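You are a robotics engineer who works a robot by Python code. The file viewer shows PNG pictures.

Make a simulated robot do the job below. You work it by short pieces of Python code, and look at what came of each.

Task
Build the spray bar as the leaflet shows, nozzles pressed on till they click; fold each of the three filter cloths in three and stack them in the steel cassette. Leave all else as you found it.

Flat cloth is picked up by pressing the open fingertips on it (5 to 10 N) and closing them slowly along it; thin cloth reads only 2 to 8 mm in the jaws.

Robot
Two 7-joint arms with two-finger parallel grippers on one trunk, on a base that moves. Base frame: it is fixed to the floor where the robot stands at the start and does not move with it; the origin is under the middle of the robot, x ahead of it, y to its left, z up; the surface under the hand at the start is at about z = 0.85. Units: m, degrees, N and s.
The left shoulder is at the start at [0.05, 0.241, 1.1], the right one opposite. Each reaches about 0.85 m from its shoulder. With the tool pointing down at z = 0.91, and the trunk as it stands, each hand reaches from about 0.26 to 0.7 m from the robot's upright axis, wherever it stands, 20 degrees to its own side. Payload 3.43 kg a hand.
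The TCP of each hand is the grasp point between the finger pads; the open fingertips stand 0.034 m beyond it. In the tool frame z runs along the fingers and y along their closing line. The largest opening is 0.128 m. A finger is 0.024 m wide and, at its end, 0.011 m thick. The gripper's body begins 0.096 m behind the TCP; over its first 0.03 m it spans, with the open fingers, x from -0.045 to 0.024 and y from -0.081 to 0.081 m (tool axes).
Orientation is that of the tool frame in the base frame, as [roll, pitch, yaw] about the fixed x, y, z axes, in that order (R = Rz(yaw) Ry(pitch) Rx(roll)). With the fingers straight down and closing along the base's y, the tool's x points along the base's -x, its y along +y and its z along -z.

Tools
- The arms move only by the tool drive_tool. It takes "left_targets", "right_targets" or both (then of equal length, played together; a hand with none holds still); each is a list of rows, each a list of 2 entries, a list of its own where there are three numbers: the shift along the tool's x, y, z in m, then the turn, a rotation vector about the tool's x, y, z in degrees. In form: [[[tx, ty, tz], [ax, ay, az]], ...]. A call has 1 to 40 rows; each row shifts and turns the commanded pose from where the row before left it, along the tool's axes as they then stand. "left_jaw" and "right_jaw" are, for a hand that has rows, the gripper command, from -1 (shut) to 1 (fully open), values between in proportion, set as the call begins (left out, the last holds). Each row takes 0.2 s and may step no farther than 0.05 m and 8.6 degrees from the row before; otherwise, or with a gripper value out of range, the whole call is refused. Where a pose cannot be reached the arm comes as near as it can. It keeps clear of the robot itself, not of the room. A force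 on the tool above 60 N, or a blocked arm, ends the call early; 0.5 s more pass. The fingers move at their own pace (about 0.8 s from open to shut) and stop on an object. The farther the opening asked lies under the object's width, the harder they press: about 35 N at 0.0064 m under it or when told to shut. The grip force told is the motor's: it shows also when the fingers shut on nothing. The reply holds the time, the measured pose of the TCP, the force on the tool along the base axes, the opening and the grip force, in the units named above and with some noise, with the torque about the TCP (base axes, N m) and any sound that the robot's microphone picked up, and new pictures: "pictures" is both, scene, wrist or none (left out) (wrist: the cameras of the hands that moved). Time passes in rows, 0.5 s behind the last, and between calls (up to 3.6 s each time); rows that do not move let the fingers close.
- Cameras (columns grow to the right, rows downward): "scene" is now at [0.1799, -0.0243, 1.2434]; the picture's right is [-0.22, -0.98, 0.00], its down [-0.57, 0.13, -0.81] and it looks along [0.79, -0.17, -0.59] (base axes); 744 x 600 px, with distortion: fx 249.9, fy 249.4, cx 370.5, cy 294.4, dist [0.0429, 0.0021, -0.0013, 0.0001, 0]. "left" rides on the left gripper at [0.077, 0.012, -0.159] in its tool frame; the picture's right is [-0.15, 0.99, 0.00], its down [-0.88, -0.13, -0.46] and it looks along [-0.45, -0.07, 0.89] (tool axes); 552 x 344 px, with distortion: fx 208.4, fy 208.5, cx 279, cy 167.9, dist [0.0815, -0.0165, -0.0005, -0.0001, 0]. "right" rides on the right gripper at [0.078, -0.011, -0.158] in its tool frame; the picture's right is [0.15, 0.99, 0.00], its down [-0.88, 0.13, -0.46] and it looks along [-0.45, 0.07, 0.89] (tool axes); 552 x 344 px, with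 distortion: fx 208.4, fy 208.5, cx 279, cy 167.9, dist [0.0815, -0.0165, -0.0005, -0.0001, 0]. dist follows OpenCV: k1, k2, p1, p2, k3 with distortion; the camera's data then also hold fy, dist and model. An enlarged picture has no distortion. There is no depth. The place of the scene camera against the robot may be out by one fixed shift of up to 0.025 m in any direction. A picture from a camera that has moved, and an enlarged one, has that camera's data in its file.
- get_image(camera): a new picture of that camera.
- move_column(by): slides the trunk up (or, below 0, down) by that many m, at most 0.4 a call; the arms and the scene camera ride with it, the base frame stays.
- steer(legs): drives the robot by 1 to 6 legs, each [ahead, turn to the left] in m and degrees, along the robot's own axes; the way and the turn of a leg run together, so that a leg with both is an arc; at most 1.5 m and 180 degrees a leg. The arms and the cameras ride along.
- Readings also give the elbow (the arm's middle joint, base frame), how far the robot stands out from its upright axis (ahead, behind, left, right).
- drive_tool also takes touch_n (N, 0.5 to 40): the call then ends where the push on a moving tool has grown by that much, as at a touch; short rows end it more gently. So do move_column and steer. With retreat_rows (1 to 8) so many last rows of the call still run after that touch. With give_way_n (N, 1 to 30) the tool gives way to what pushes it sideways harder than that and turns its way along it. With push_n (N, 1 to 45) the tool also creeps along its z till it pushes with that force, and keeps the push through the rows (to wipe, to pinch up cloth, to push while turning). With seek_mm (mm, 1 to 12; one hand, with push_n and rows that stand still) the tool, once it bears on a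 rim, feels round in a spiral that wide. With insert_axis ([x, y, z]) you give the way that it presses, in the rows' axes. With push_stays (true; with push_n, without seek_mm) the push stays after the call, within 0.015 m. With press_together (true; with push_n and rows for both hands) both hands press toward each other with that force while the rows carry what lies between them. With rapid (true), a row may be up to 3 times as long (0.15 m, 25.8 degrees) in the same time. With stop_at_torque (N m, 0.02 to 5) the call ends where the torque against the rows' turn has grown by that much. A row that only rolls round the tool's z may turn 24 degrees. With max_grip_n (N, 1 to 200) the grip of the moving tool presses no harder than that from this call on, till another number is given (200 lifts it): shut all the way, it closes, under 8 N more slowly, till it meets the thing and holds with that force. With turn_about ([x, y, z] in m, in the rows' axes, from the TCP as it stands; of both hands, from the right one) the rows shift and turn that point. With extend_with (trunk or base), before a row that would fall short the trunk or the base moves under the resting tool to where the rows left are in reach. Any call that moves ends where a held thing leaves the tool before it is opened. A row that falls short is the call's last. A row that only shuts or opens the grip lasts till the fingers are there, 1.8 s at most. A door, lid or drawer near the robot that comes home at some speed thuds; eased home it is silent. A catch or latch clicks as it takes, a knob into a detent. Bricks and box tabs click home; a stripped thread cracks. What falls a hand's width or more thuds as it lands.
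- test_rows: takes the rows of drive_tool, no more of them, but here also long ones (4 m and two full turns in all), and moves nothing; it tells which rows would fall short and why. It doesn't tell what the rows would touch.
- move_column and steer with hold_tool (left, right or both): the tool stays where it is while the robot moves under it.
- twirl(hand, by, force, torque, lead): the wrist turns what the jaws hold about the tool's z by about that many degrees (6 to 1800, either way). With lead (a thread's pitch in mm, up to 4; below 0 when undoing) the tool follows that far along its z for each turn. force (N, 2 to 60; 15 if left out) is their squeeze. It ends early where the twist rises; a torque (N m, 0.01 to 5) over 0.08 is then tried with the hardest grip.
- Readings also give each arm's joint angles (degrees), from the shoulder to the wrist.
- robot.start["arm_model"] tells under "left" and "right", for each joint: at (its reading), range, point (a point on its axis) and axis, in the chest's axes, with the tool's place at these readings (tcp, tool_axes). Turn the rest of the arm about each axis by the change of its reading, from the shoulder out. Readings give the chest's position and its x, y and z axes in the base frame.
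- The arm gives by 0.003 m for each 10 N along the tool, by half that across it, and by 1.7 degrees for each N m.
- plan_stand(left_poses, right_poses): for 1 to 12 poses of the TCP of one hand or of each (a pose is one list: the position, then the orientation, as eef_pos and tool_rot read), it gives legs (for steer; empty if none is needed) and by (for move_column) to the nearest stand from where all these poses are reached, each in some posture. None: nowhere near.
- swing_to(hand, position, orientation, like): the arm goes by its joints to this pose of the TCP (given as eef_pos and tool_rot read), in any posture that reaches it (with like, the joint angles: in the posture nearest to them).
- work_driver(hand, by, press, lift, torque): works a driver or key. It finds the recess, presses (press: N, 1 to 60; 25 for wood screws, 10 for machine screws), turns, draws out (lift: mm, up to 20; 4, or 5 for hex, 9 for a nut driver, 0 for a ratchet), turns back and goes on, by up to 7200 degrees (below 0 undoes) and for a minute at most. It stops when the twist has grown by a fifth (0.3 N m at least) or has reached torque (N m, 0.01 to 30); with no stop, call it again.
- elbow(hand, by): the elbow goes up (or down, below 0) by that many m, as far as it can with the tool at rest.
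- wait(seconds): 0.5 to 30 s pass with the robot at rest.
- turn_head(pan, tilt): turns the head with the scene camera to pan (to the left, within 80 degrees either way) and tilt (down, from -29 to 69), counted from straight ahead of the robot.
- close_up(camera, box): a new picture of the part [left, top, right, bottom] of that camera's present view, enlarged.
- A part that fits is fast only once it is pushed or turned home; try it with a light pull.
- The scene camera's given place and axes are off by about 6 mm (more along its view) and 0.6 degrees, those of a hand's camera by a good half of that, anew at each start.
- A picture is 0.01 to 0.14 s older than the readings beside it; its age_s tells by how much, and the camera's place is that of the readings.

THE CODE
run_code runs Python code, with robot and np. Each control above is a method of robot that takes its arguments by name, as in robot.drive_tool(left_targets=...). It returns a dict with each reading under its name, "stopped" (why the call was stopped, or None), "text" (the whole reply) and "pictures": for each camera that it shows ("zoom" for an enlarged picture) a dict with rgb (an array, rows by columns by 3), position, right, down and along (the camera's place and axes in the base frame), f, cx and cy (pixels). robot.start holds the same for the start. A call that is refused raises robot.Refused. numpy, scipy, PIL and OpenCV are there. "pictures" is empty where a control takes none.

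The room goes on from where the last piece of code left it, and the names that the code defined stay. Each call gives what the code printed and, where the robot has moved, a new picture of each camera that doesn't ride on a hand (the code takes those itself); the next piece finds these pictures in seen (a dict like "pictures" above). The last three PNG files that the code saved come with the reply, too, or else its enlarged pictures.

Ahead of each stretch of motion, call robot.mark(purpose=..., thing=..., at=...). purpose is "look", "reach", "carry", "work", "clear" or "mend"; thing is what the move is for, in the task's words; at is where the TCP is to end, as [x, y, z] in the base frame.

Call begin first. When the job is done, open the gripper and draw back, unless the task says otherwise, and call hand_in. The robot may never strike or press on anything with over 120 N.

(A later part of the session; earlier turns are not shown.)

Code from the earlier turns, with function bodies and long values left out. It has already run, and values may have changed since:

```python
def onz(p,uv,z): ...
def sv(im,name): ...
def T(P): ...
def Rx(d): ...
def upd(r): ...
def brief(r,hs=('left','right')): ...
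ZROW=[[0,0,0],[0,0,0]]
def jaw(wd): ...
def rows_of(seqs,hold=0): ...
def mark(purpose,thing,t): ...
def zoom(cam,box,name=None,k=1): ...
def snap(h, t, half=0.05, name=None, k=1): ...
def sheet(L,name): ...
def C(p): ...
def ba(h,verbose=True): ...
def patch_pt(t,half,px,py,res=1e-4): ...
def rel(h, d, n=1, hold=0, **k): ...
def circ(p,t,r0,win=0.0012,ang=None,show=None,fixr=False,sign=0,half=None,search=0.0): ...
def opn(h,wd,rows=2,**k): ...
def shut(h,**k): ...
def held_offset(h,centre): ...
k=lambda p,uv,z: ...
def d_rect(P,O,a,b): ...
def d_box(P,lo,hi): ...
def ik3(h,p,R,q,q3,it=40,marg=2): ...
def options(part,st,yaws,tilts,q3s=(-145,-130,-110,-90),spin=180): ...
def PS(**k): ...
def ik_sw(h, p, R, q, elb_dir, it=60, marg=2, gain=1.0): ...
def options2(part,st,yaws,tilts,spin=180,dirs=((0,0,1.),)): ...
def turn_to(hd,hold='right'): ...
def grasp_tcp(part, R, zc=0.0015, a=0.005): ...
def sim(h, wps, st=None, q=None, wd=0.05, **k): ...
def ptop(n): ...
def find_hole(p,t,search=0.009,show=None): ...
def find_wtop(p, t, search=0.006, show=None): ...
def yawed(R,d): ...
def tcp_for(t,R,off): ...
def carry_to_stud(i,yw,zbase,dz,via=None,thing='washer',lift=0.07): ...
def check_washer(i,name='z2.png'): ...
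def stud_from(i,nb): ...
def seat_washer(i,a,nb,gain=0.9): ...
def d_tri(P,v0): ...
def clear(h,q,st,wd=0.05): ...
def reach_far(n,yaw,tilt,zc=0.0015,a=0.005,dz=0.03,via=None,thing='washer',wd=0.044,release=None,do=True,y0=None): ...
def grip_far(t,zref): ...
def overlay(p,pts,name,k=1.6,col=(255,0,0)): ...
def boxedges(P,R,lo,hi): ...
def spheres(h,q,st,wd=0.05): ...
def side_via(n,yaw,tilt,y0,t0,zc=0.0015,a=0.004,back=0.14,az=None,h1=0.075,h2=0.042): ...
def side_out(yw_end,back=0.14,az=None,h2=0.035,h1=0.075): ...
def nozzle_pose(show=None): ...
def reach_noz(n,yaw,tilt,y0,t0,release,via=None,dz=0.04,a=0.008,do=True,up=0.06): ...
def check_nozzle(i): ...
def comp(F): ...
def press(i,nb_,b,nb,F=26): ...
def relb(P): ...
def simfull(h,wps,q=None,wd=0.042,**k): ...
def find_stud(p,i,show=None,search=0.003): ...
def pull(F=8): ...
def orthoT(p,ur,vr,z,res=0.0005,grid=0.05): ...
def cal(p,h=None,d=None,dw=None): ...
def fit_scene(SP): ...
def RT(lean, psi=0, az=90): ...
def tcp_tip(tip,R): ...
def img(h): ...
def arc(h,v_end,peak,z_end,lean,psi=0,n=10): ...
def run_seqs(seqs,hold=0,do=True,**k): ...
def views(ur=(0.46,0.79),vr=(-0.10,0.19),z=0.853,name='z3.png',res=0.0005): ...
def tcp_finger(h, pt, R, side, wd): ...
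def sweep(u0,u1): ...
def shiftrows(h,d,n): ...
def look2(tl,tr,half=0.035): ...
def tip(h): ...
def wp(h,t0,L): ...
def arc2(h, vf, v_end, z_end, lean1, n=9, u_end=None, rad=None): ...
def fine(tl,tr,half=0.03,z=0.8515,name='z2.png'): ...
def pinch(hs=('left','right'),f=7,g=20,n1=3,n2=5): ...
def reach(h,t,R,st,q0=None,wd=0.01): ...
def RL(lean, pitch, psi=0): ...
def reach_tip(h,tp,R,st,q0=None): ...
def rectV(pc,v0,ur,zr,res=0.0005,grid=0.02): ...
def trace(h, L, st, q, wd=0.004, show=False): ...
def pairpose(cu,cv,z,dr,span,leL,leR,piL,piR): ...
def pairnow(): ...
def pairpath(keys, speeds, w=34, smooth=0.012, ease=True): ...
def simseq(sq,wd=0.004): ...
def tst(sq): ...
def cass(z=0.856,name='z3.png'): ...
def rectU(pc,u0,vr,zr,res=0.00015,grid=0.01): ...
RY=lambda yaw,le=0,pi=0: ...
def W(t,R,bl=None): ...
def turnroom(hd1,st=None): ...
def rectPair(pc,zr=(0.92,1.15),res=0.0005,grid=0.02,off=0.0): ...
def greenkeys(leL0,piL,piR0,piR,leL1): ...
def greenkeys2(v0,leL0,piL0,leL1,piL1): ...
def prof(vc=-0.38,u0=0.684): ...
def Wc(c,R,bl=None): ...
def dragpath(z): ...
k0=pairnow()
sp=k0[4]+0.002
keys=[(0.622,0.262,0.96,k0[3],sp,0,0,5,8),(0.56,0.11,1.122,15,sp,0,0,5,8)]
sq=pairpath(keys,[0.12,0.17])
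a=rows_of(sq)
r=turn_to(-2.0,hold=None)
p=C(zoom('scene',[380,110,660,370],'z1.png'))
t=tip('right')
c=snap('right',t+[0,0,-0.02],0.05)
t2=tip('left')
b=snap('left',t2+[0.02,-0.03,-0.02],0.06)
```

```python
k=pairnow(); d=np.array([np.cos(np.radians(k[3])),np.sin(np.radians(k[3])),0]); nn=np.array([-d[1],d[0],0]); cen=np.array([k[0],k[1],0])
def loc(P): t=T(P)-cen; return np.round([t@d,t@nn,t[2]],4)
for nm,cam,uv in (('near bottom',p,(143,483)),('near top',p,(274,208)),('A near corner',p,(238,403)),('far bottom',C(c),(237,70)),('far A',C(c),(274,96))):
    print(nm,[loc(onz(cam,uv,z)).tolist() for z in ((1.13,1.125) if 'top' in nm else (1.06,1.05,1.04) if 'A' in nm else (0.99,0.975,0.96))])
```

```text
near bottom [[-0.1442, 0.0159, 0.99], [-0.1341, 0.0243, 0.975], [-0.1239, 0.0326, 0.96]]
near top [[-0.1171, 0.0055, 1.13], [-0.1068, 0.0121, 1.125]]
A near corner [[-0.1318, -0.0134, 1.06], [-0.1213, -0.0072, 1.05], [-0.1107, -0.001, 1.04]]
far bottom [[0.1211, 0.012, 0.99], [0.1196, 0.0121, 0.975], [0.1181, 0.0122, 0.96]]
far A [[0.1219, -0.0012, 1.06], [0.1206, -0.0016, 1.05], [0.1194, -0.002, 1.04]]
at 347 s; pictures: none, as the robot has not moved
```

```python
sp=0.2095; cu=0.810
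def okeys(v1,leL0,piL0):
    return [(cu,-0.395,1.085,0,sp,leL0,0,piL0,14),(cu,v1,1.042,0,sp,leL0,-4,piL0,14),(cu,-0.405,1.022,0,sp,leL0+3,-2,piL0-1,13),(cu,-0.338,0.956,0,sp,-9,4,5,12)]
tail=[(cu,-0.335,0.947,0,sp,-7,4,5,11),(cu,-0.360,0.933,0,sp,-6,5,5,10),(cu,-0.388,0.910,0,sp,-6,8,5,10),(cu,-0.415,0.885,0,sp,-8,12,5,9)]
for a in ((-0.43,-19,8),(-0.432,-22,8),(-0.435,-22,10),(-0.44,-25,10)):
    sq=pairpath(okeys(*a)+tail,[0.14,0.06,0.07,0.07,0.04,0.06,0.06,0.05]); print(a,len(sq['left']),tst(sq)[:170])
simseq(sq)
```

```text
(-0.43, -19, 8) 34 right hand would fall short: row 9 (row 9: the arm is stretched; short by 0.007 m and 2.0 degrees; another posture of the arm reaches the last pose; with extend_with the 
(-0.432, -22, 8) 34 right hand would fall short: row 9 (row 9: the arm is stretched; short by 0.005 m and 1.0 degrees; another posture of the arm reaches the last pose; with extend_with the 
(-0.435, -22, 10) 35 right hand would fall short: row 9 (row 9: the arm would meet the other arm; short by 0.004 m and 1.0 degrees; another posture of the arm reaches the last pose; with exte
(-0.44, -25, 10) 35 every row is in reach
left rows 35 room to leaflet (0.154, 'finger', [0.702, -0.334, 0.98]) err 0.0002 [104, -16, -101, 58, -73, 76, 73]
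right rows 35 room to leaflet (0.04, 'body', [0.908, -0.341, 0.98]) err 0.0022 [98, 18, -103, 39, -68, 78, 17]
at 347 s; pictures: scene
```

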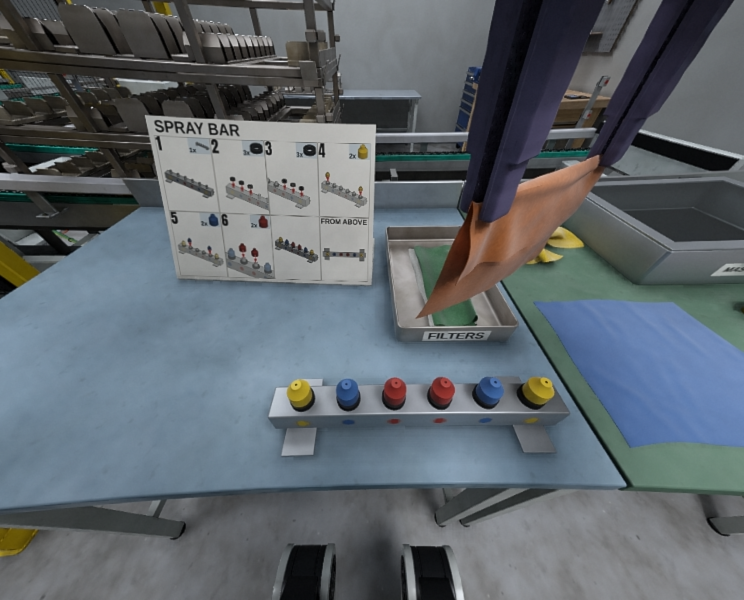

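```python
def okeys(v1,leL0,piL0):
    return [(cu,-0.40,1.072,0,sp,leL0,3,piL0,15),(cu,v1,1.042,0,sp,leL0,0,piL0,14),(cu,-0.405,1.022,0,sp,leL0+3,0,piL0-1,13),(cu,-0.338,0.956,0,sp,-9,4,5,12)]
ks=okeys(-0.432,-22,9)
t=tst(pairpath(ks+tail,[0.14,0.06,0.07,0.07,0.04,0.06,0.06,0.05])); print(t)
if 'every row' in t:
    sq=pairpath(ks[:2],[0.14,0.06]); mark('carry','orange filter cloth',T(sq['right'][-1][0]))
    r=run_seqs(sq)
    if r:
        a=zoom('scene',[400,190,540,350]); sheet([np.clip(a['rgb'].astype(float)*1.3,0,255).astype(np.uint8),rectU(C(a),0.684,(-0.48,-0.33),(0.85,1.05),res=0.0003)],'z1.png')
        sheet([snap('left',(0.74,-0.42,0.89),0.07)['rgb'],snap('right',(0.92,-0.42,0.89),0.07)['rgb']],'z2.png')
```

```text
every row is in reach
t=350.2
  L T=[ 0.7003 -0.4187  1.0728] zT=[ 0.15  -0.373 -0.916] F=[ 0.8 -0.   1.6] w=0.0087 g=31.8 q=[116, -8, -89, 64, -69, 75, 73]
  R T=[ 0.9066 -0.4316  1.0751] zT=[ 0.244 -0.    -0.97 ] F=[0.  0.2 0. ] w=0.0021 g=34.8 q=[114, 10, -104, 31, -74, 91, 19]
  left joints allow a turn about the tool's z of: [240.0, -110.0]
  right joints allow a turn about the tool's z of: [150.0, -190.0]
at 351 s; pictures: scene, z1.png, z2.png
```

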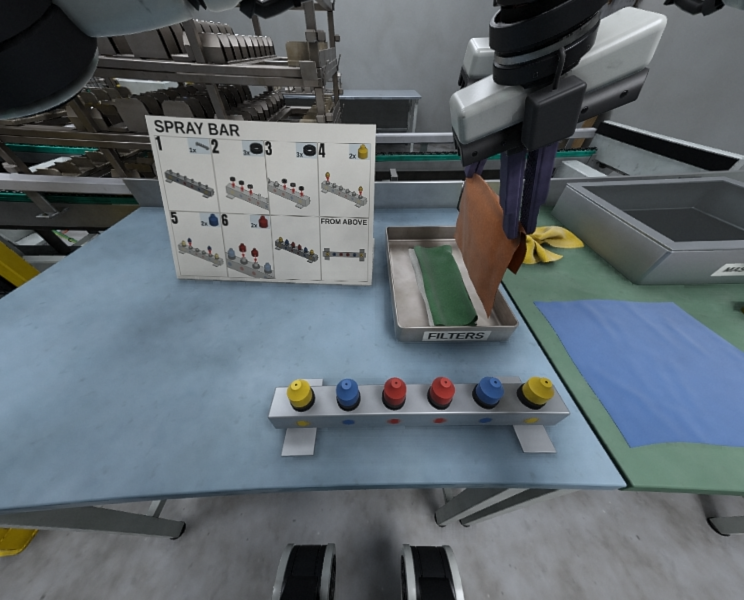

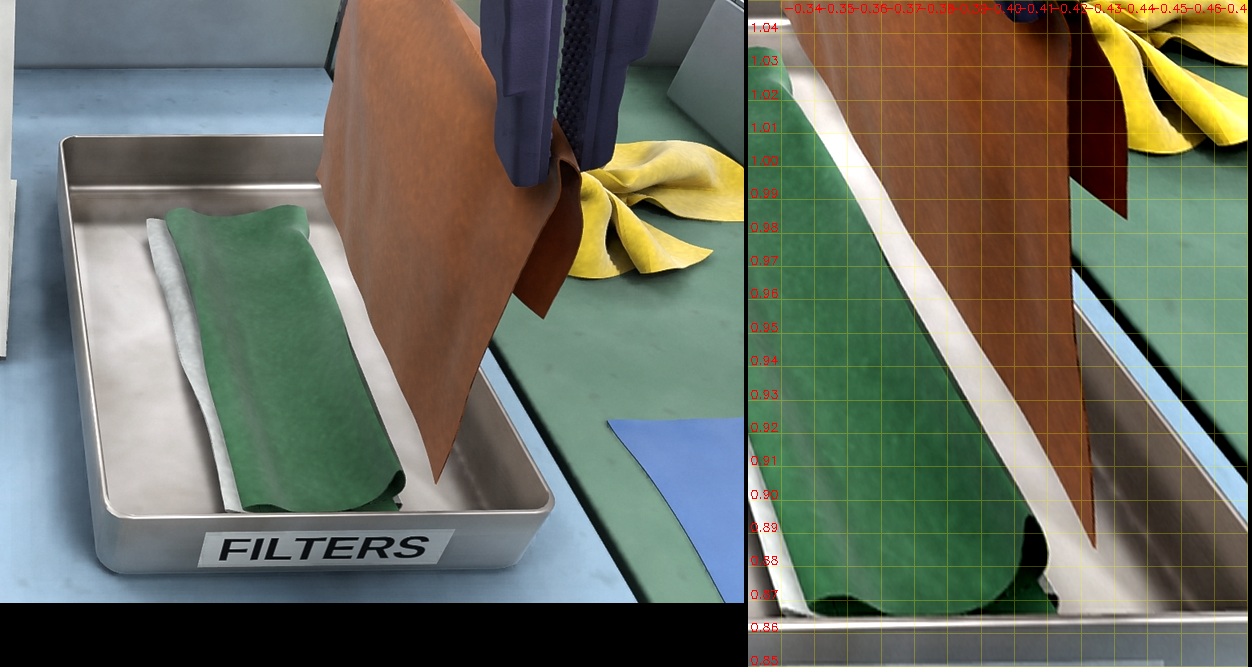

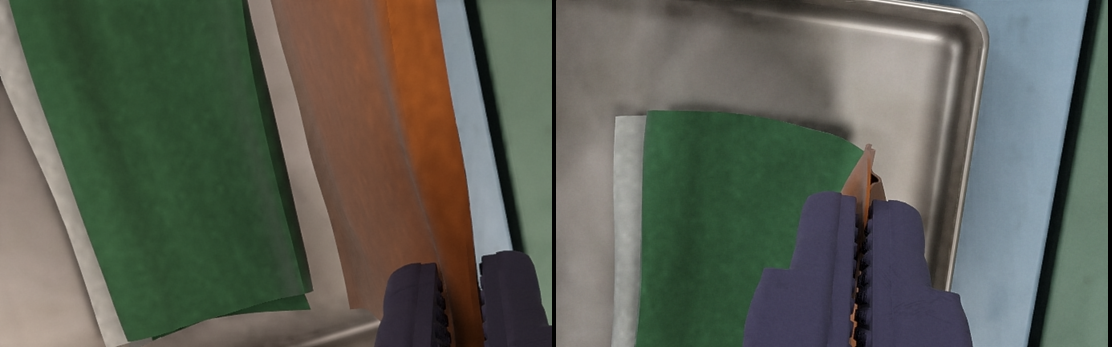

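```python
ks=[(cu,-0.414,1.037,0,sp,-20,1,8,13),(cu,-0.338,0.958,0,sp,-9,4,5,12)]
sq=pairpath(ks,[0.06,0.07]); simseq(sq)
r=run_seqs(sq)
if r: ps=cass(0.87); prof(-0.37)
```

```text
left rows 11 room to leaflet (0.158, 'finger', [0.702, -0.333, 0.991]) err 0.0001 [112, 0, -96, 74, -70, 80, 74]
right rows 11 room to leaflet (0.045, 'body', [0.908, -0.34, 0.991]) err 0.0002 [106, 5, -104, 34, -73, 84, 27]
t=353.4
  L T=[ 0.7022 -0.3331  0.9909] zT=[ 0.081 -0.156 -0.984] F=[-0.7 -0.4  0.7] w=0.0087 g=32.1 q=[111, 0, -96, 74, -70, 80, 74]
  R T=[ 0.907  -0.3406  0.9912] zT=[ 0.209  0.069 -0.975] F=[ 0.4 -1.2  0.2] w=0.0021 g=35.0 q=[106, 5, -103, 35, -74, 84, 28]
  left joints allow a turn about the tool's z of: [50.0, -120.0]
  right joints allow a turn about the tool's z of: [150.0, -200.0]
at 354 s; pictures: scene, z3.png, z1.png, z2.png
```

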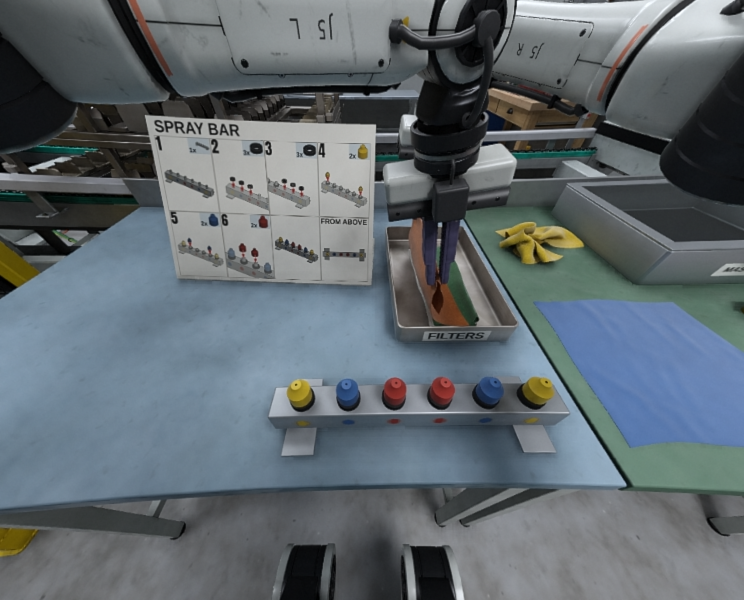

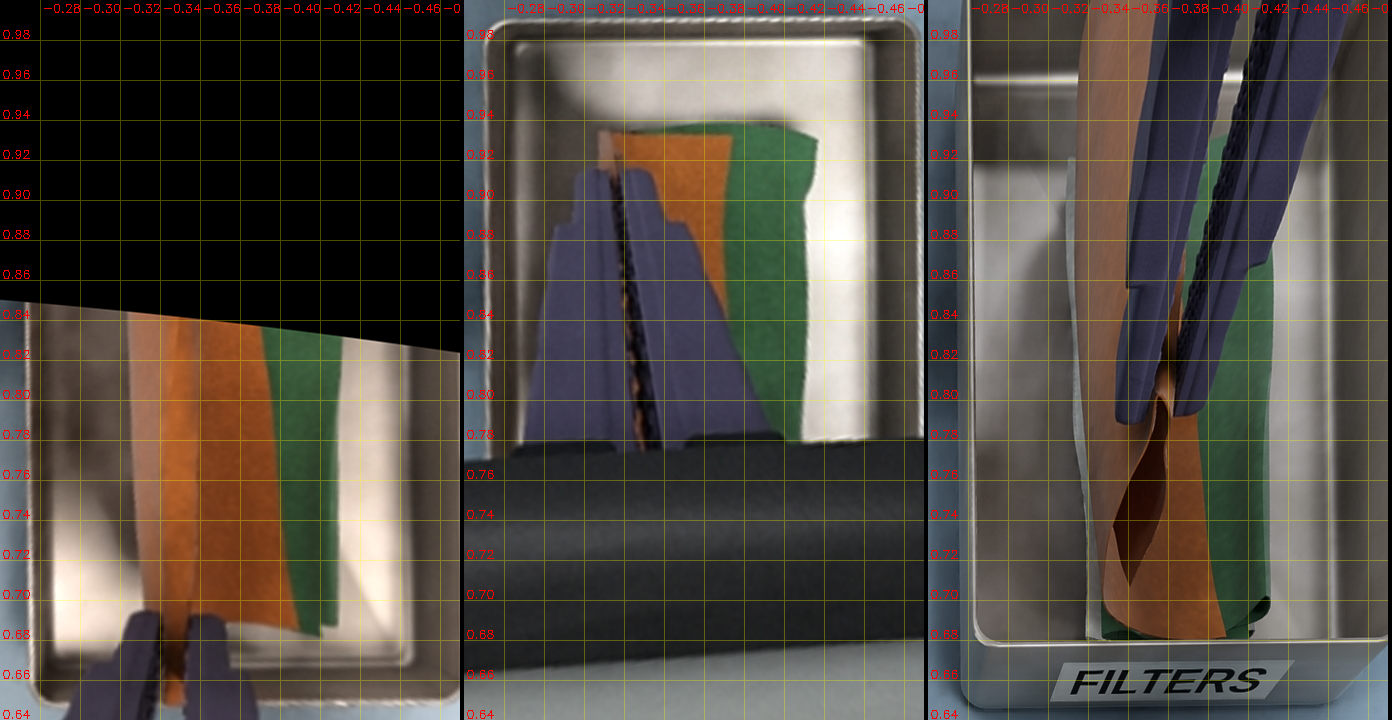

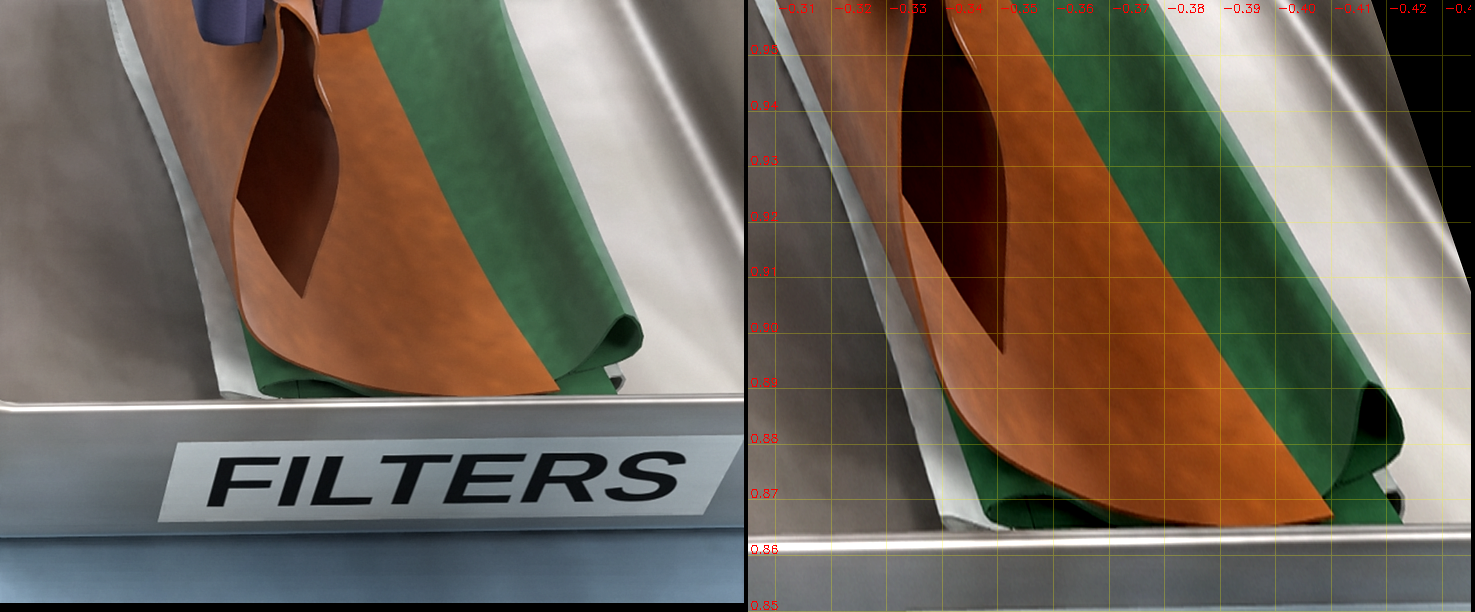

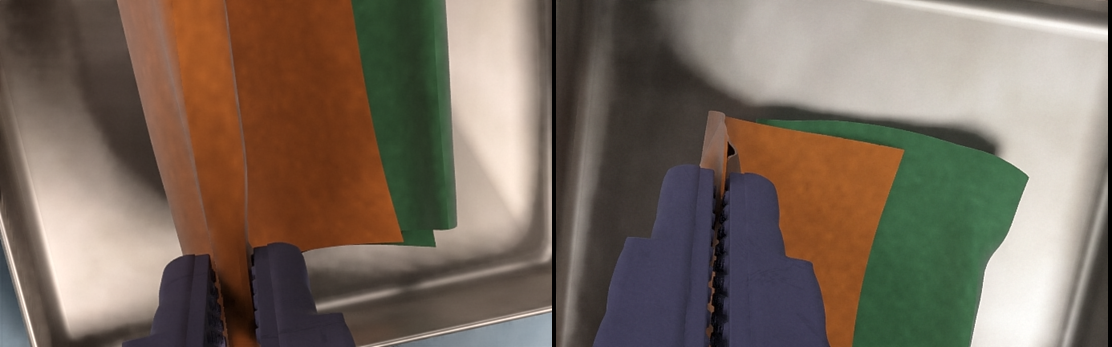

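```python
ks=[(cu,-0.405,1.032,0,sp,-19,1,8,13),(cu,-0.432,1.040,0,sp,-22,0,9,13),(cu,-0.428,1.022,0,sp,-21,0,8,13),(cu,-0.345,0.944,0,sp,-9,4,5,12)]
sq=pairpath(ks,[0.11,0.05,0.04,0.07]); simseq(sq)
mark('mend','orange filter cloth',T(sq['right'][-1][0]))
r=run_seqs(sq)
if r: ps=cass(0.87); prof(-0.38)
```

```text
left rows 19 room to leaflet (0.156, 'finger', [0.702, -0.34, 0.977]) err 0.0002 [110, -1, -97, 74, -71, 79, 75]
right rows 19 room to leaflet (0.045, 'body', [0.908, -0.347, 0.977]) err 0.0002 [105, 7, -104, 37, -74, 82, 28]
t=357.7
  L T=[ 0.702  -0.3395  0.9773] zT=[ 0.084 -0.158 -0.984] F=[ 0.2 -0.6  2.1] w=0.0087 g=32.1 q=[110, -1, -96, 74, -71, 79, 75]
  R T=[ 0.9076 -0.3474  0.9773] zT=[ 0.207  0.069 -0.976] F=[ 0.1 -0.8 -0.8] w=0.0021 g=34.6 q=[104, 7, -103, 38, -75, 82, 28]
  left joints allow a turn about the tool's z of: [250.0, -100.0]
  right joints allow a turn about the tool's z of: [150.0, -200.0]
at 358 s; pictures: scene, z3.png, z1.png, z2.png
```

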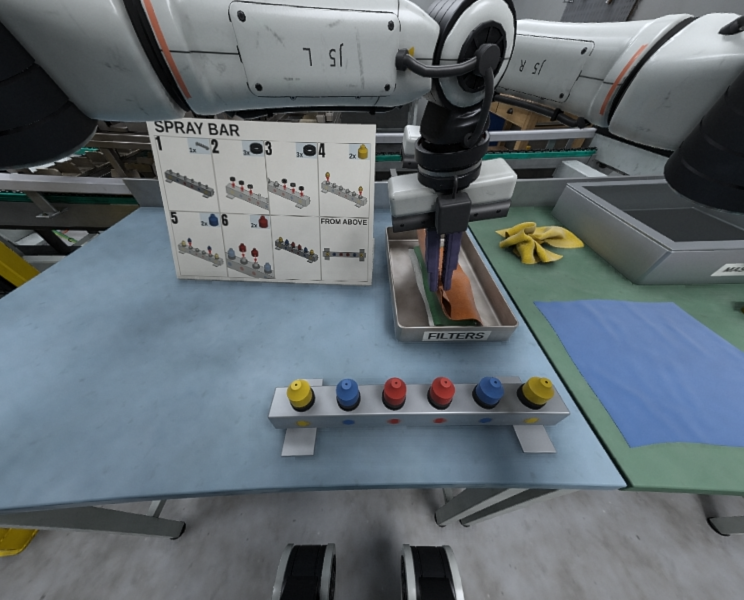

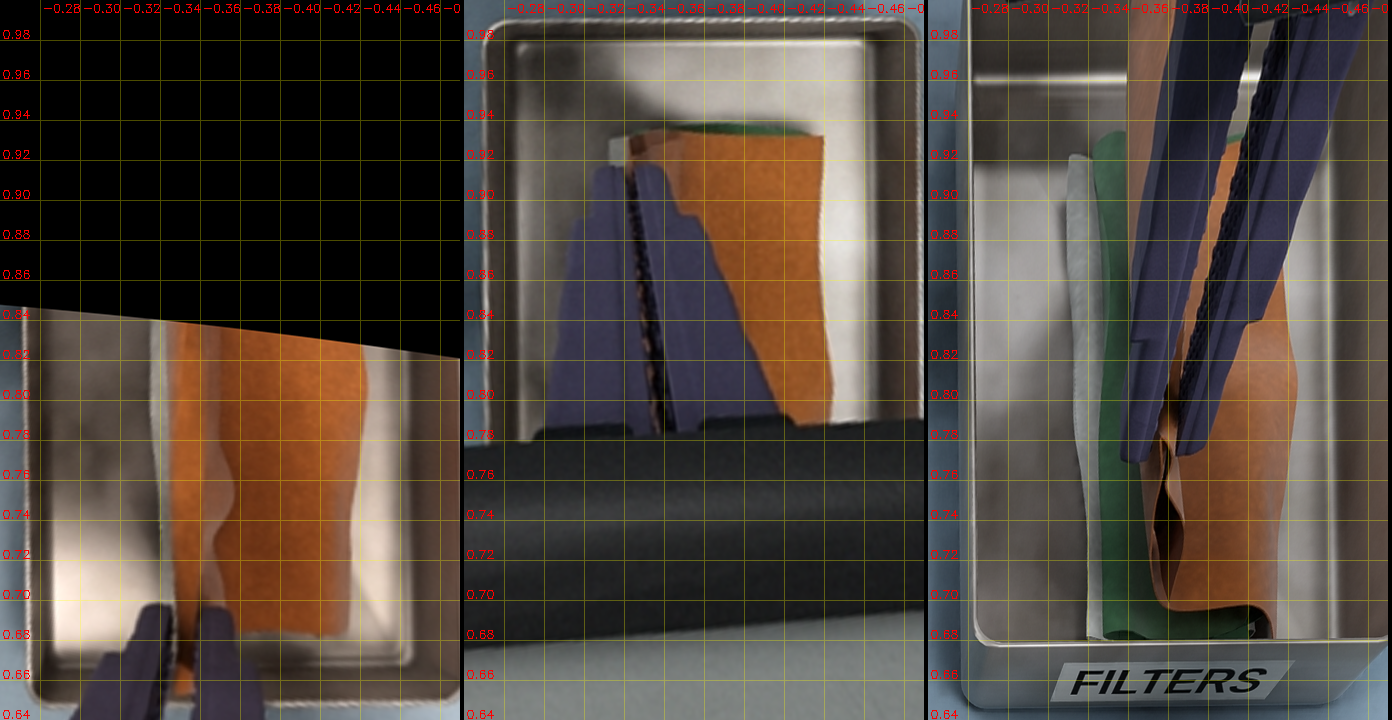

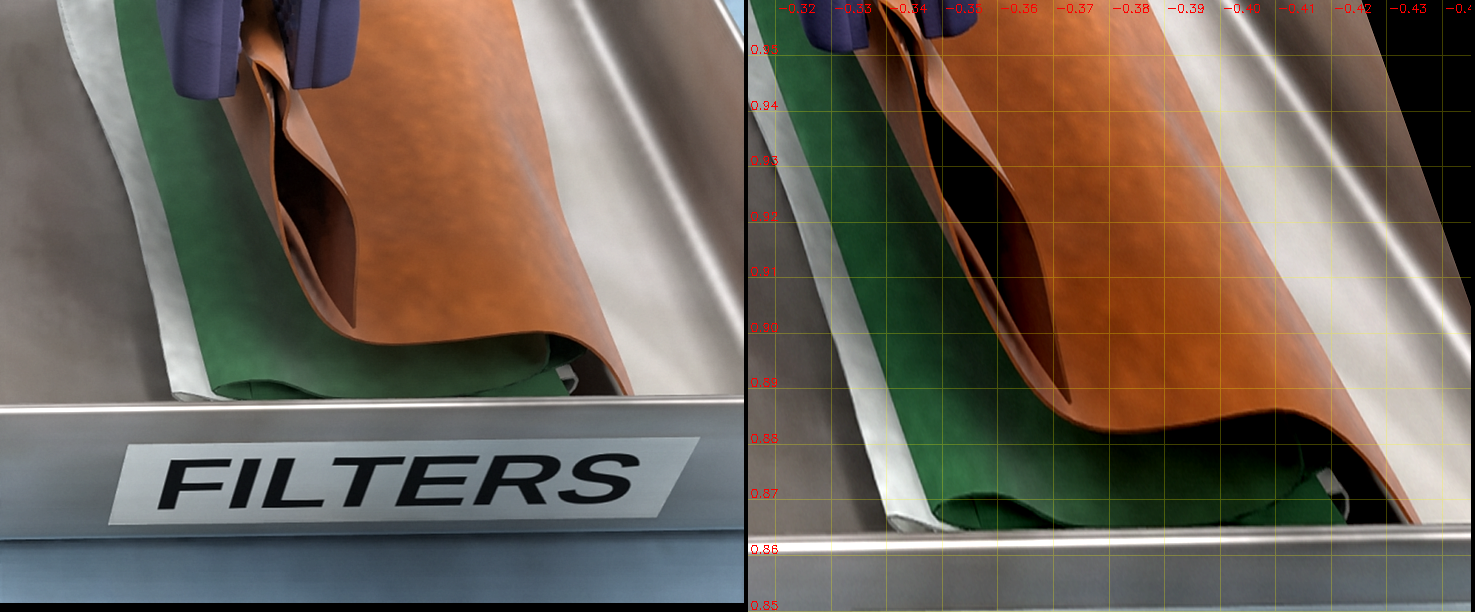

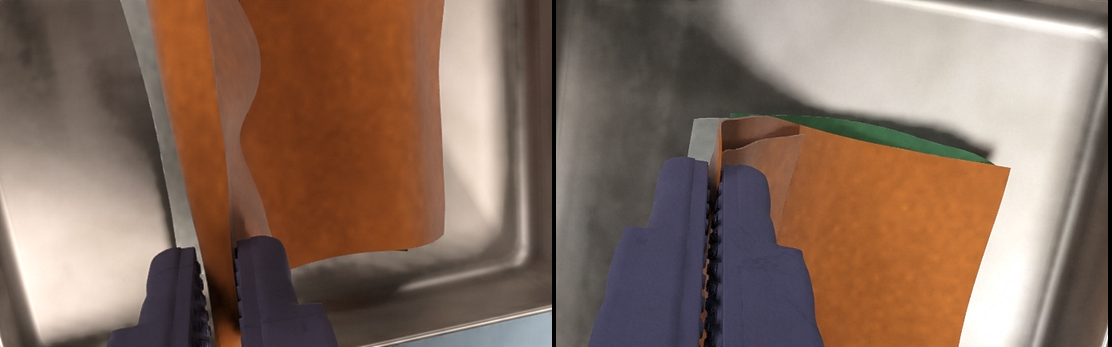

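```python
ks=[(cu,-0.327,0.953,0,sp,-8,7,5,12)]
sq=pairpath(ks,[0.04]); simseq(sq)
mark('work','orange filter cloth',T(sq['right'][-1][0]))
r=run_seqs(sq)
if r: ps=cass(0.875); prof(-0.38)
```

```text
left rows 4 room to leaflet (0.151, 'finger', [0.702, -0.322, 0.987]) err 0.0000 [111, 1, -96, 76, -71, 81, 75]
right rows 4 room to leaflet (0.042, 'body', [0.908, -0.333, 0.985]) err 0.0001 [105, 6, -101, 36, -73, 82, 28]
t=358.9
  L T=[ 0.7023 -0.3225  0.9871] zT=[ 0.09  -0.137 -0.986] F=[ 0.3 -1.   1.2] w=0.0087 g=32.0 q=[111, 1, -96, 76, -71, 81, 75]
  R T=[ 0.9076 -0.3309  0.9861] zT=[ 0.205  0.119 -0.971] F=[ 0.3 -1.3 -1.1] w=0.0021 g=35.0 q=[104, 6, -101, 35, -74, 83, 28]
  left joints allow a turn about the tool's z of: [250.0, -120.0]
  right joints allow a turn about the tool's z of: [150.0, -200.0]
at 359 s; pictures: scene, z3.png, z1.png, z2.png
```

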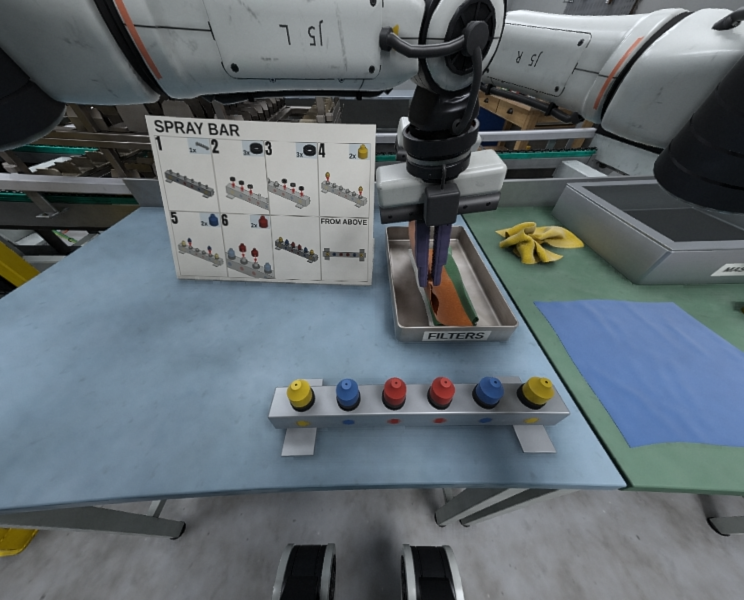

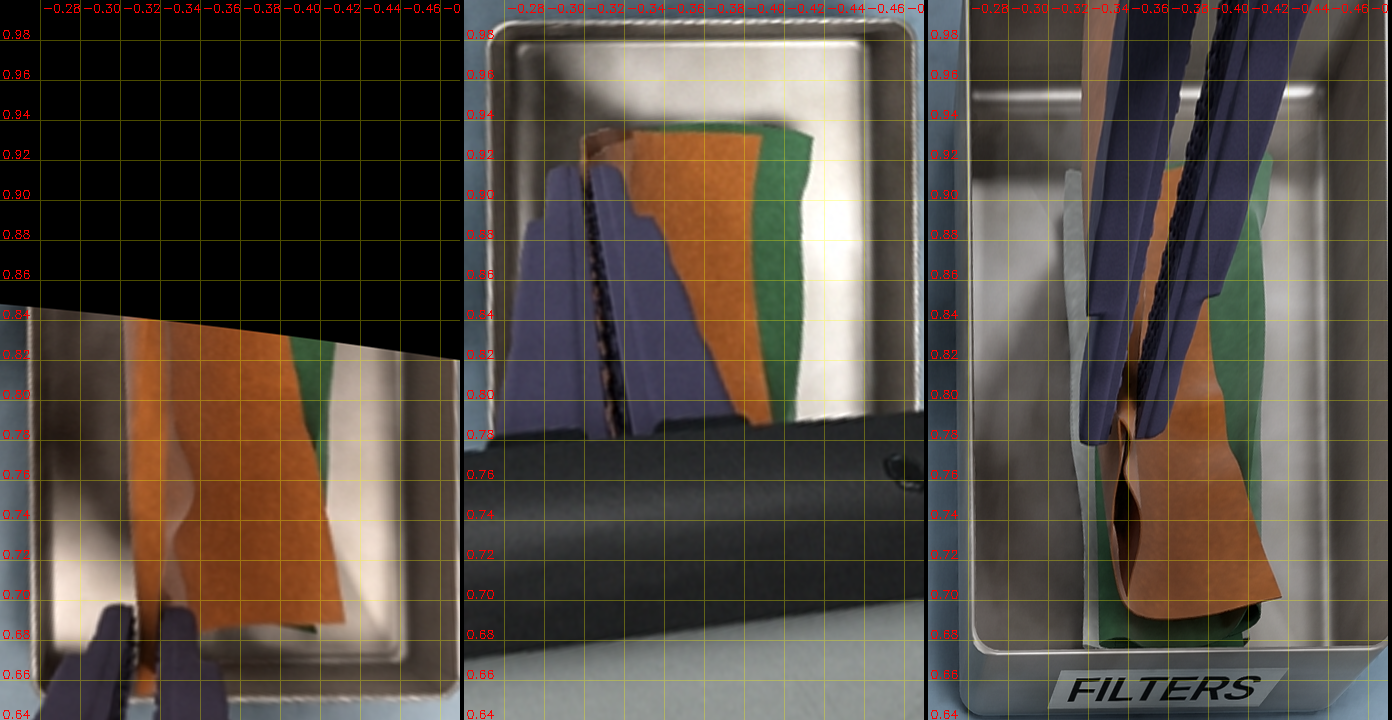

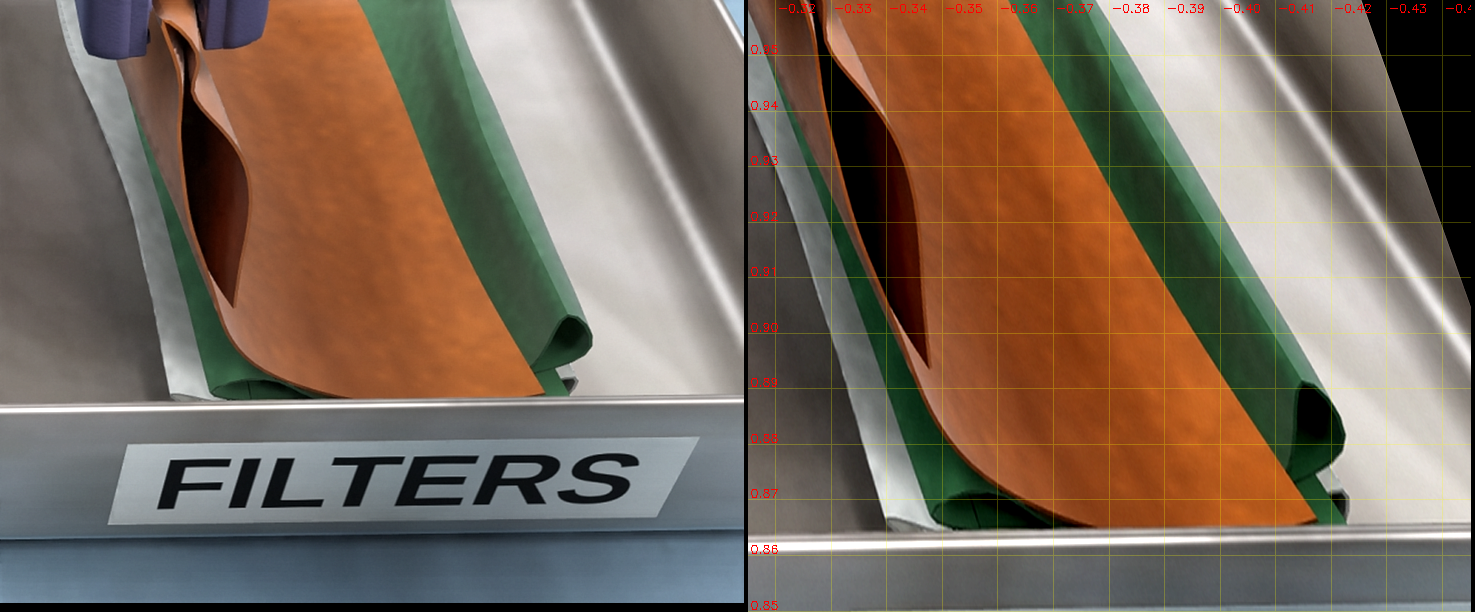

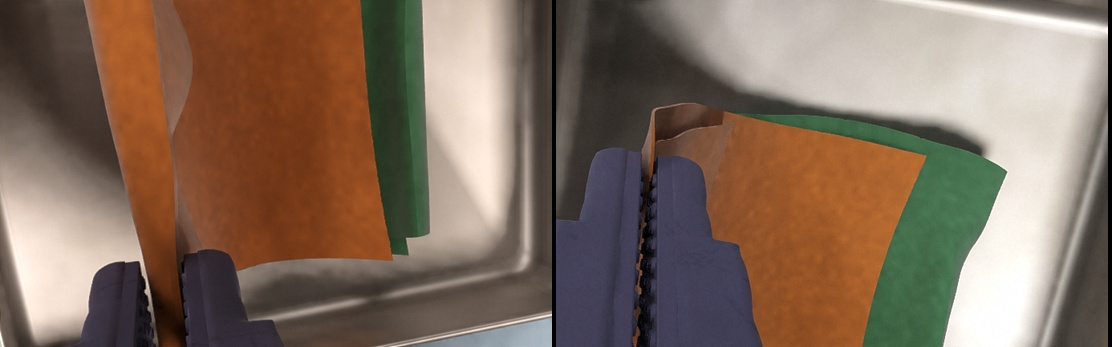

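```python
keys=[(cu,-0.326,0.937,0,sp,-7,6,5,12),(cu,-0.353,0.926,0,sp,-6,6,5,11),(cu,-0.384,0.907,0,sp,-6,8,5,10),(cu,-0.410,0.888,0,sp,-7,12,5,9)]
sq=pairpath(keys,[0.04,0.06,0.06,0.05]); simseq(sq)
mark('work','orange filter cloth',T(sq['right'][-1][0]))
r=run_seqs(sq)
if r: ps=cass(0.875); prof(-0.38)
```

```text
left rows 13 room to leaflet (0.146, 'finger', [0.702, -0.326, 0.97]) err 0.0002 [104, -16, -100, 58, -74, 77, 74]
right rows 13 room to leaflet (0.036, 'body', [0.908, -0.334, 0.969]) err 0.0002 [98, 18, -100, 39, -71, 79, 18]
t=362.5
  L T=[ 0.7023 -0.4059  0.9217] zT=[ 0.083 -0.122 -0.989] F=[1.1 0.4 2.1] w=0.0087 g=32.1 q=[104, -16, -100, 58, -74, 78, 73]
  R T=[ 0.9098 -0.4168  0.9199] zT=[ 0.154  0.208 -0.966] F=[-0.2  0.7  1.2] w=0.0021 g=34.7 q=[98, 18, -102, 39, -69, 78, 17]
  left joints allow a turn about the tool's z of: [240.0, -70.0]
  right joints allow a turn about the tool's z of: [160.0, -190.0]
at 363 s; pictures: scene, z3.png, z1.png, z2.png
```

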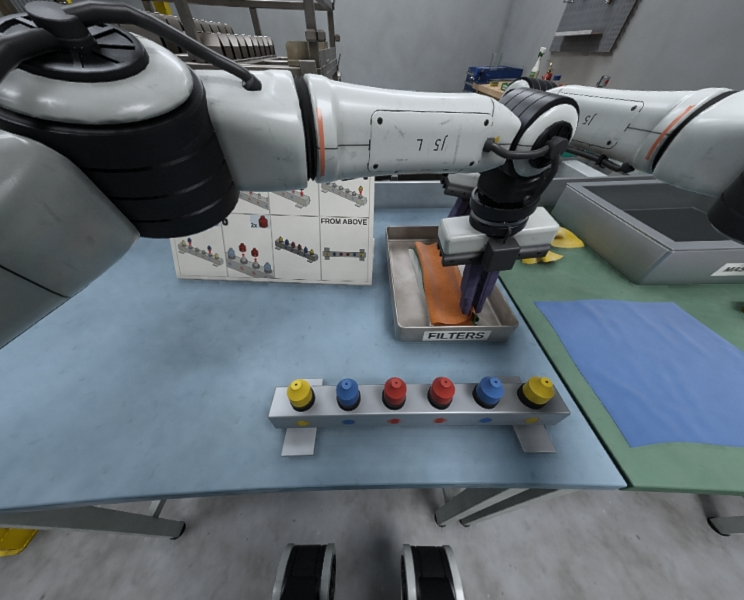

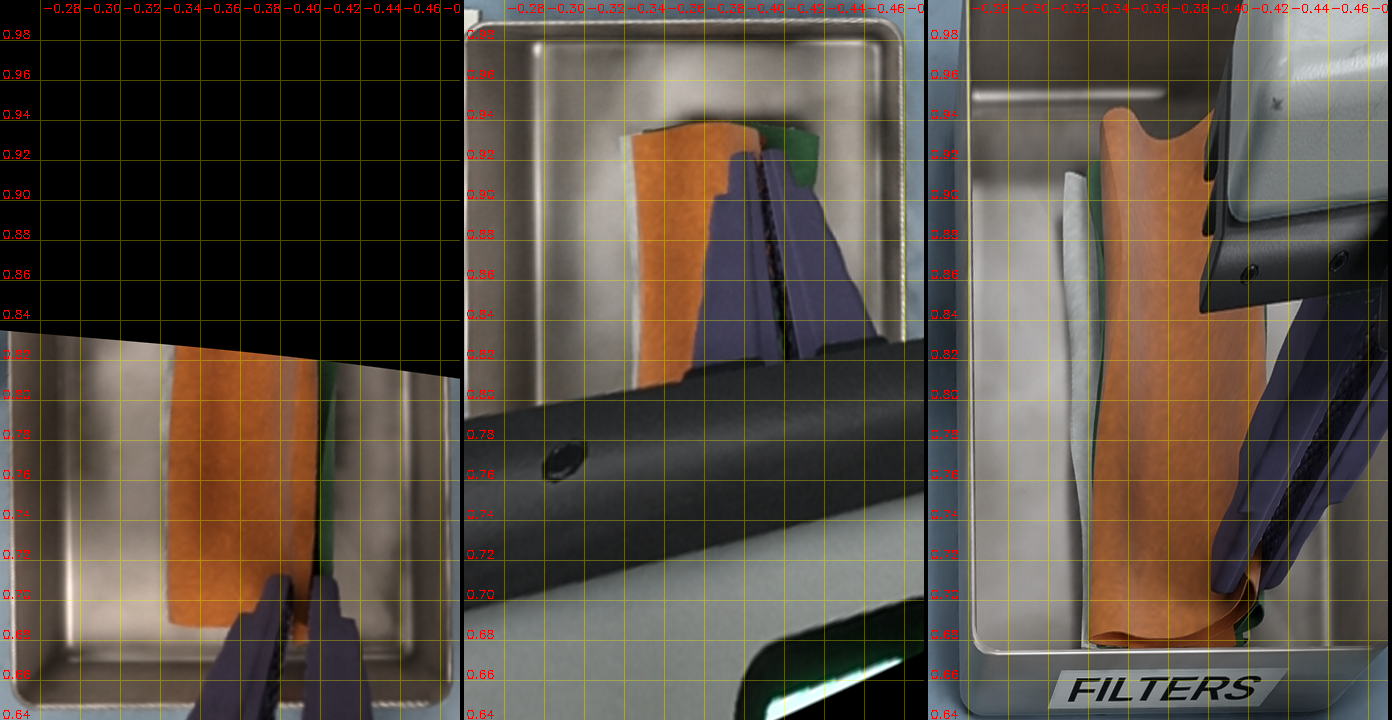

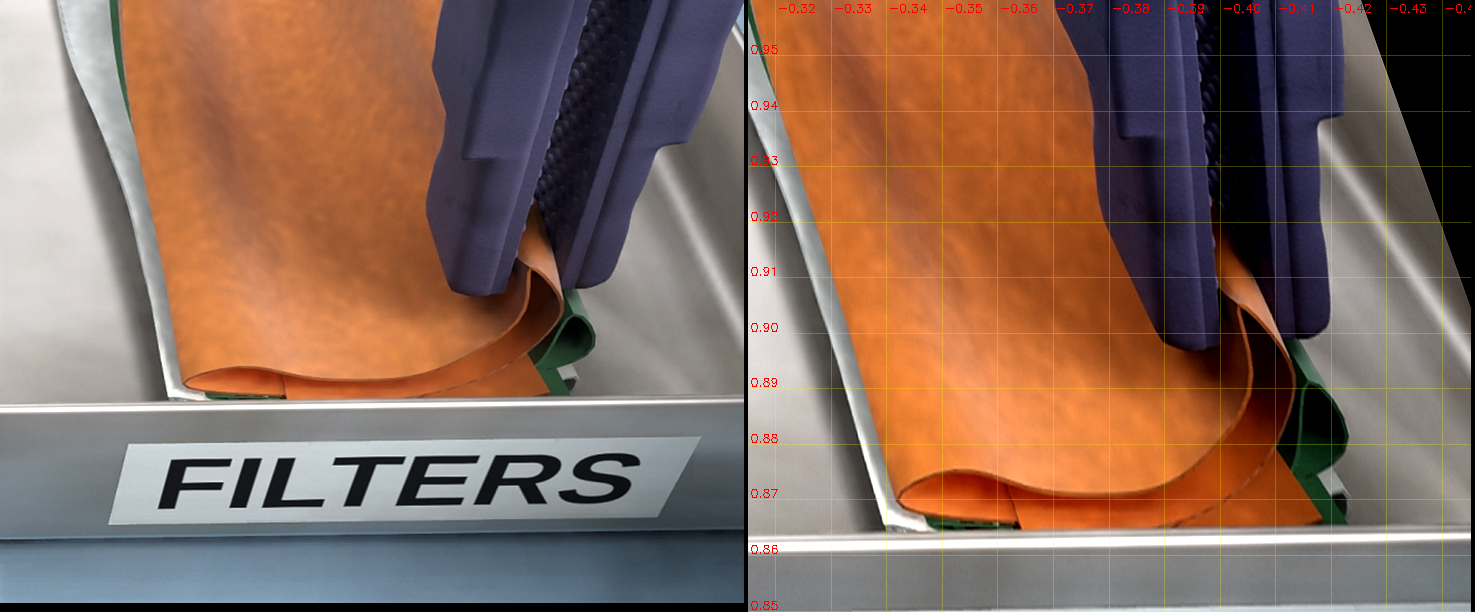

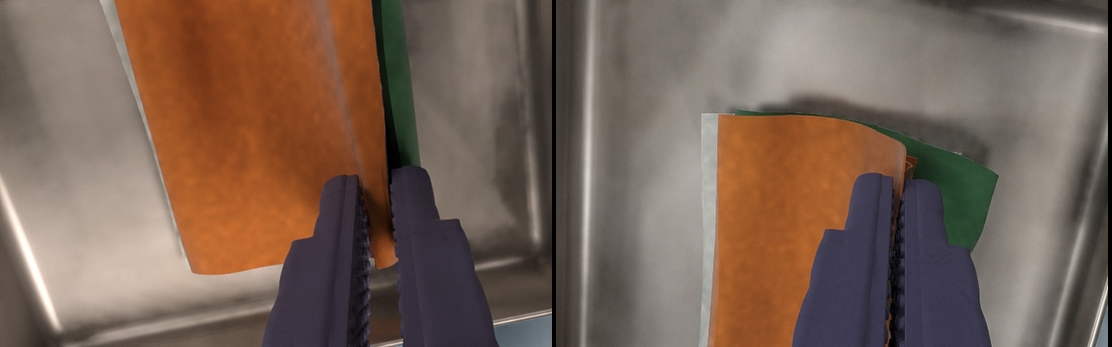

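```python
k1=(cu,-0.423,0.884,0,sp,-9,14,5,9); k2=(cu,-0.434,0.889,0,sp,-12,13,5,9); k3=(cu,-0.436,0.93,0,sp,-16,8,6,9)
print(tst(pairpath([k1,k2,k3],[0.04,0.04,0.1])))
```

```text
every row is in reach
at 363 s; pictures: scene
```

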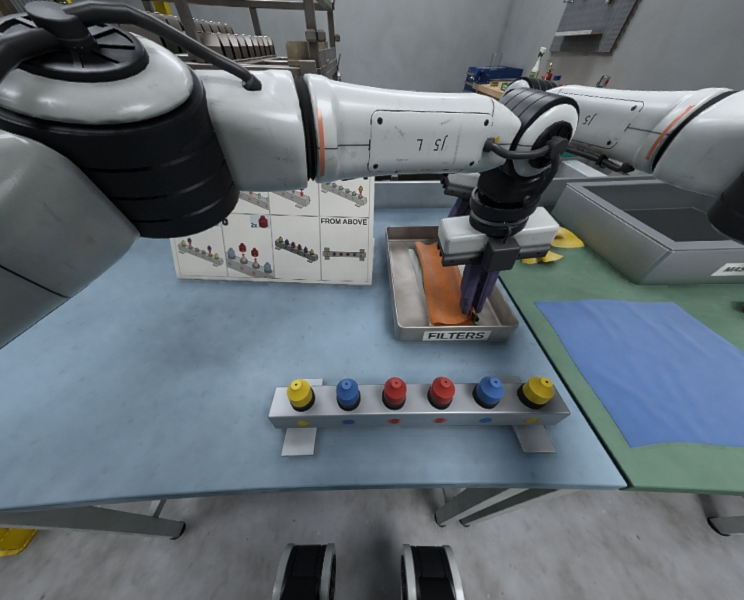

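```python
r=run_seqs(pairpath([(cu,-0.422,0.884,0,sp,-9,14,5,9)],[0.04]))
mark('clear','orange filter cloth',(0.70,-0.43,0.97))
r=upd(robot.drive_tool(left_targets=[ZROW],right_targets=[ZROW],left_jaw=jaw(0.024),right_jaw=jaw(0.022)))
r=run_seqs(pairpath([(cu,-0.431,0.890,0,sp,-12,13,5,9),(cu,-0.433,0.935,0,sp,-16,8,6,10)],[0.04,0.1]))
ps=cass(0.875); prof(-0.39)
```

```text
t=363.6
  L T=[ 0.702  -0.4167  0.9176] zT=[ 0.084 -0.158 -0.984] F=[0.7 0.9 1.4] w=0.0087 g=32.1 q=[103, -17, -100, 58, -74, 76, 73]
  R T=[ 0.9096 -0.43    0.9173] zT=[ 0.153  0.241 -0.958] F=[ 0.9  0.7 -0.8] w=0.0021 g=35.0 q=[98, 20, -102, 39, -68, 78, 15]
  left joints allow a turn about the tool's z of: [240.0, -50.0]
  right joints allow a turn about the tool's z of: [160.0, -180.0]
t=365.8
  L T=[ 0.7016 -0.4234  0.9675] zT=[ 0.102 -0.279 -0.955] F=[ 0.5 -1.1  0.6] w=0.0237 g=0.0 q=[107, -12, -95, 63, -73, 73, 74]
  R T=[ 0.9093 -0.4386  0.9674] zT=[ 0.166  0.143 -0.976] F=[ 1.3  0.2 -1.3] w=0.0219 g=0.1 q=[103, 17, -103, 37, -70, 83, 17]
  left joints allow a turn about the tool's z of: [240.0, -100.0]
  right joints allow a turn about the tool's z of: [160.0, -190.0]
at 366 s; pictures: scene, z3.png, z1.png, z2.png
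```

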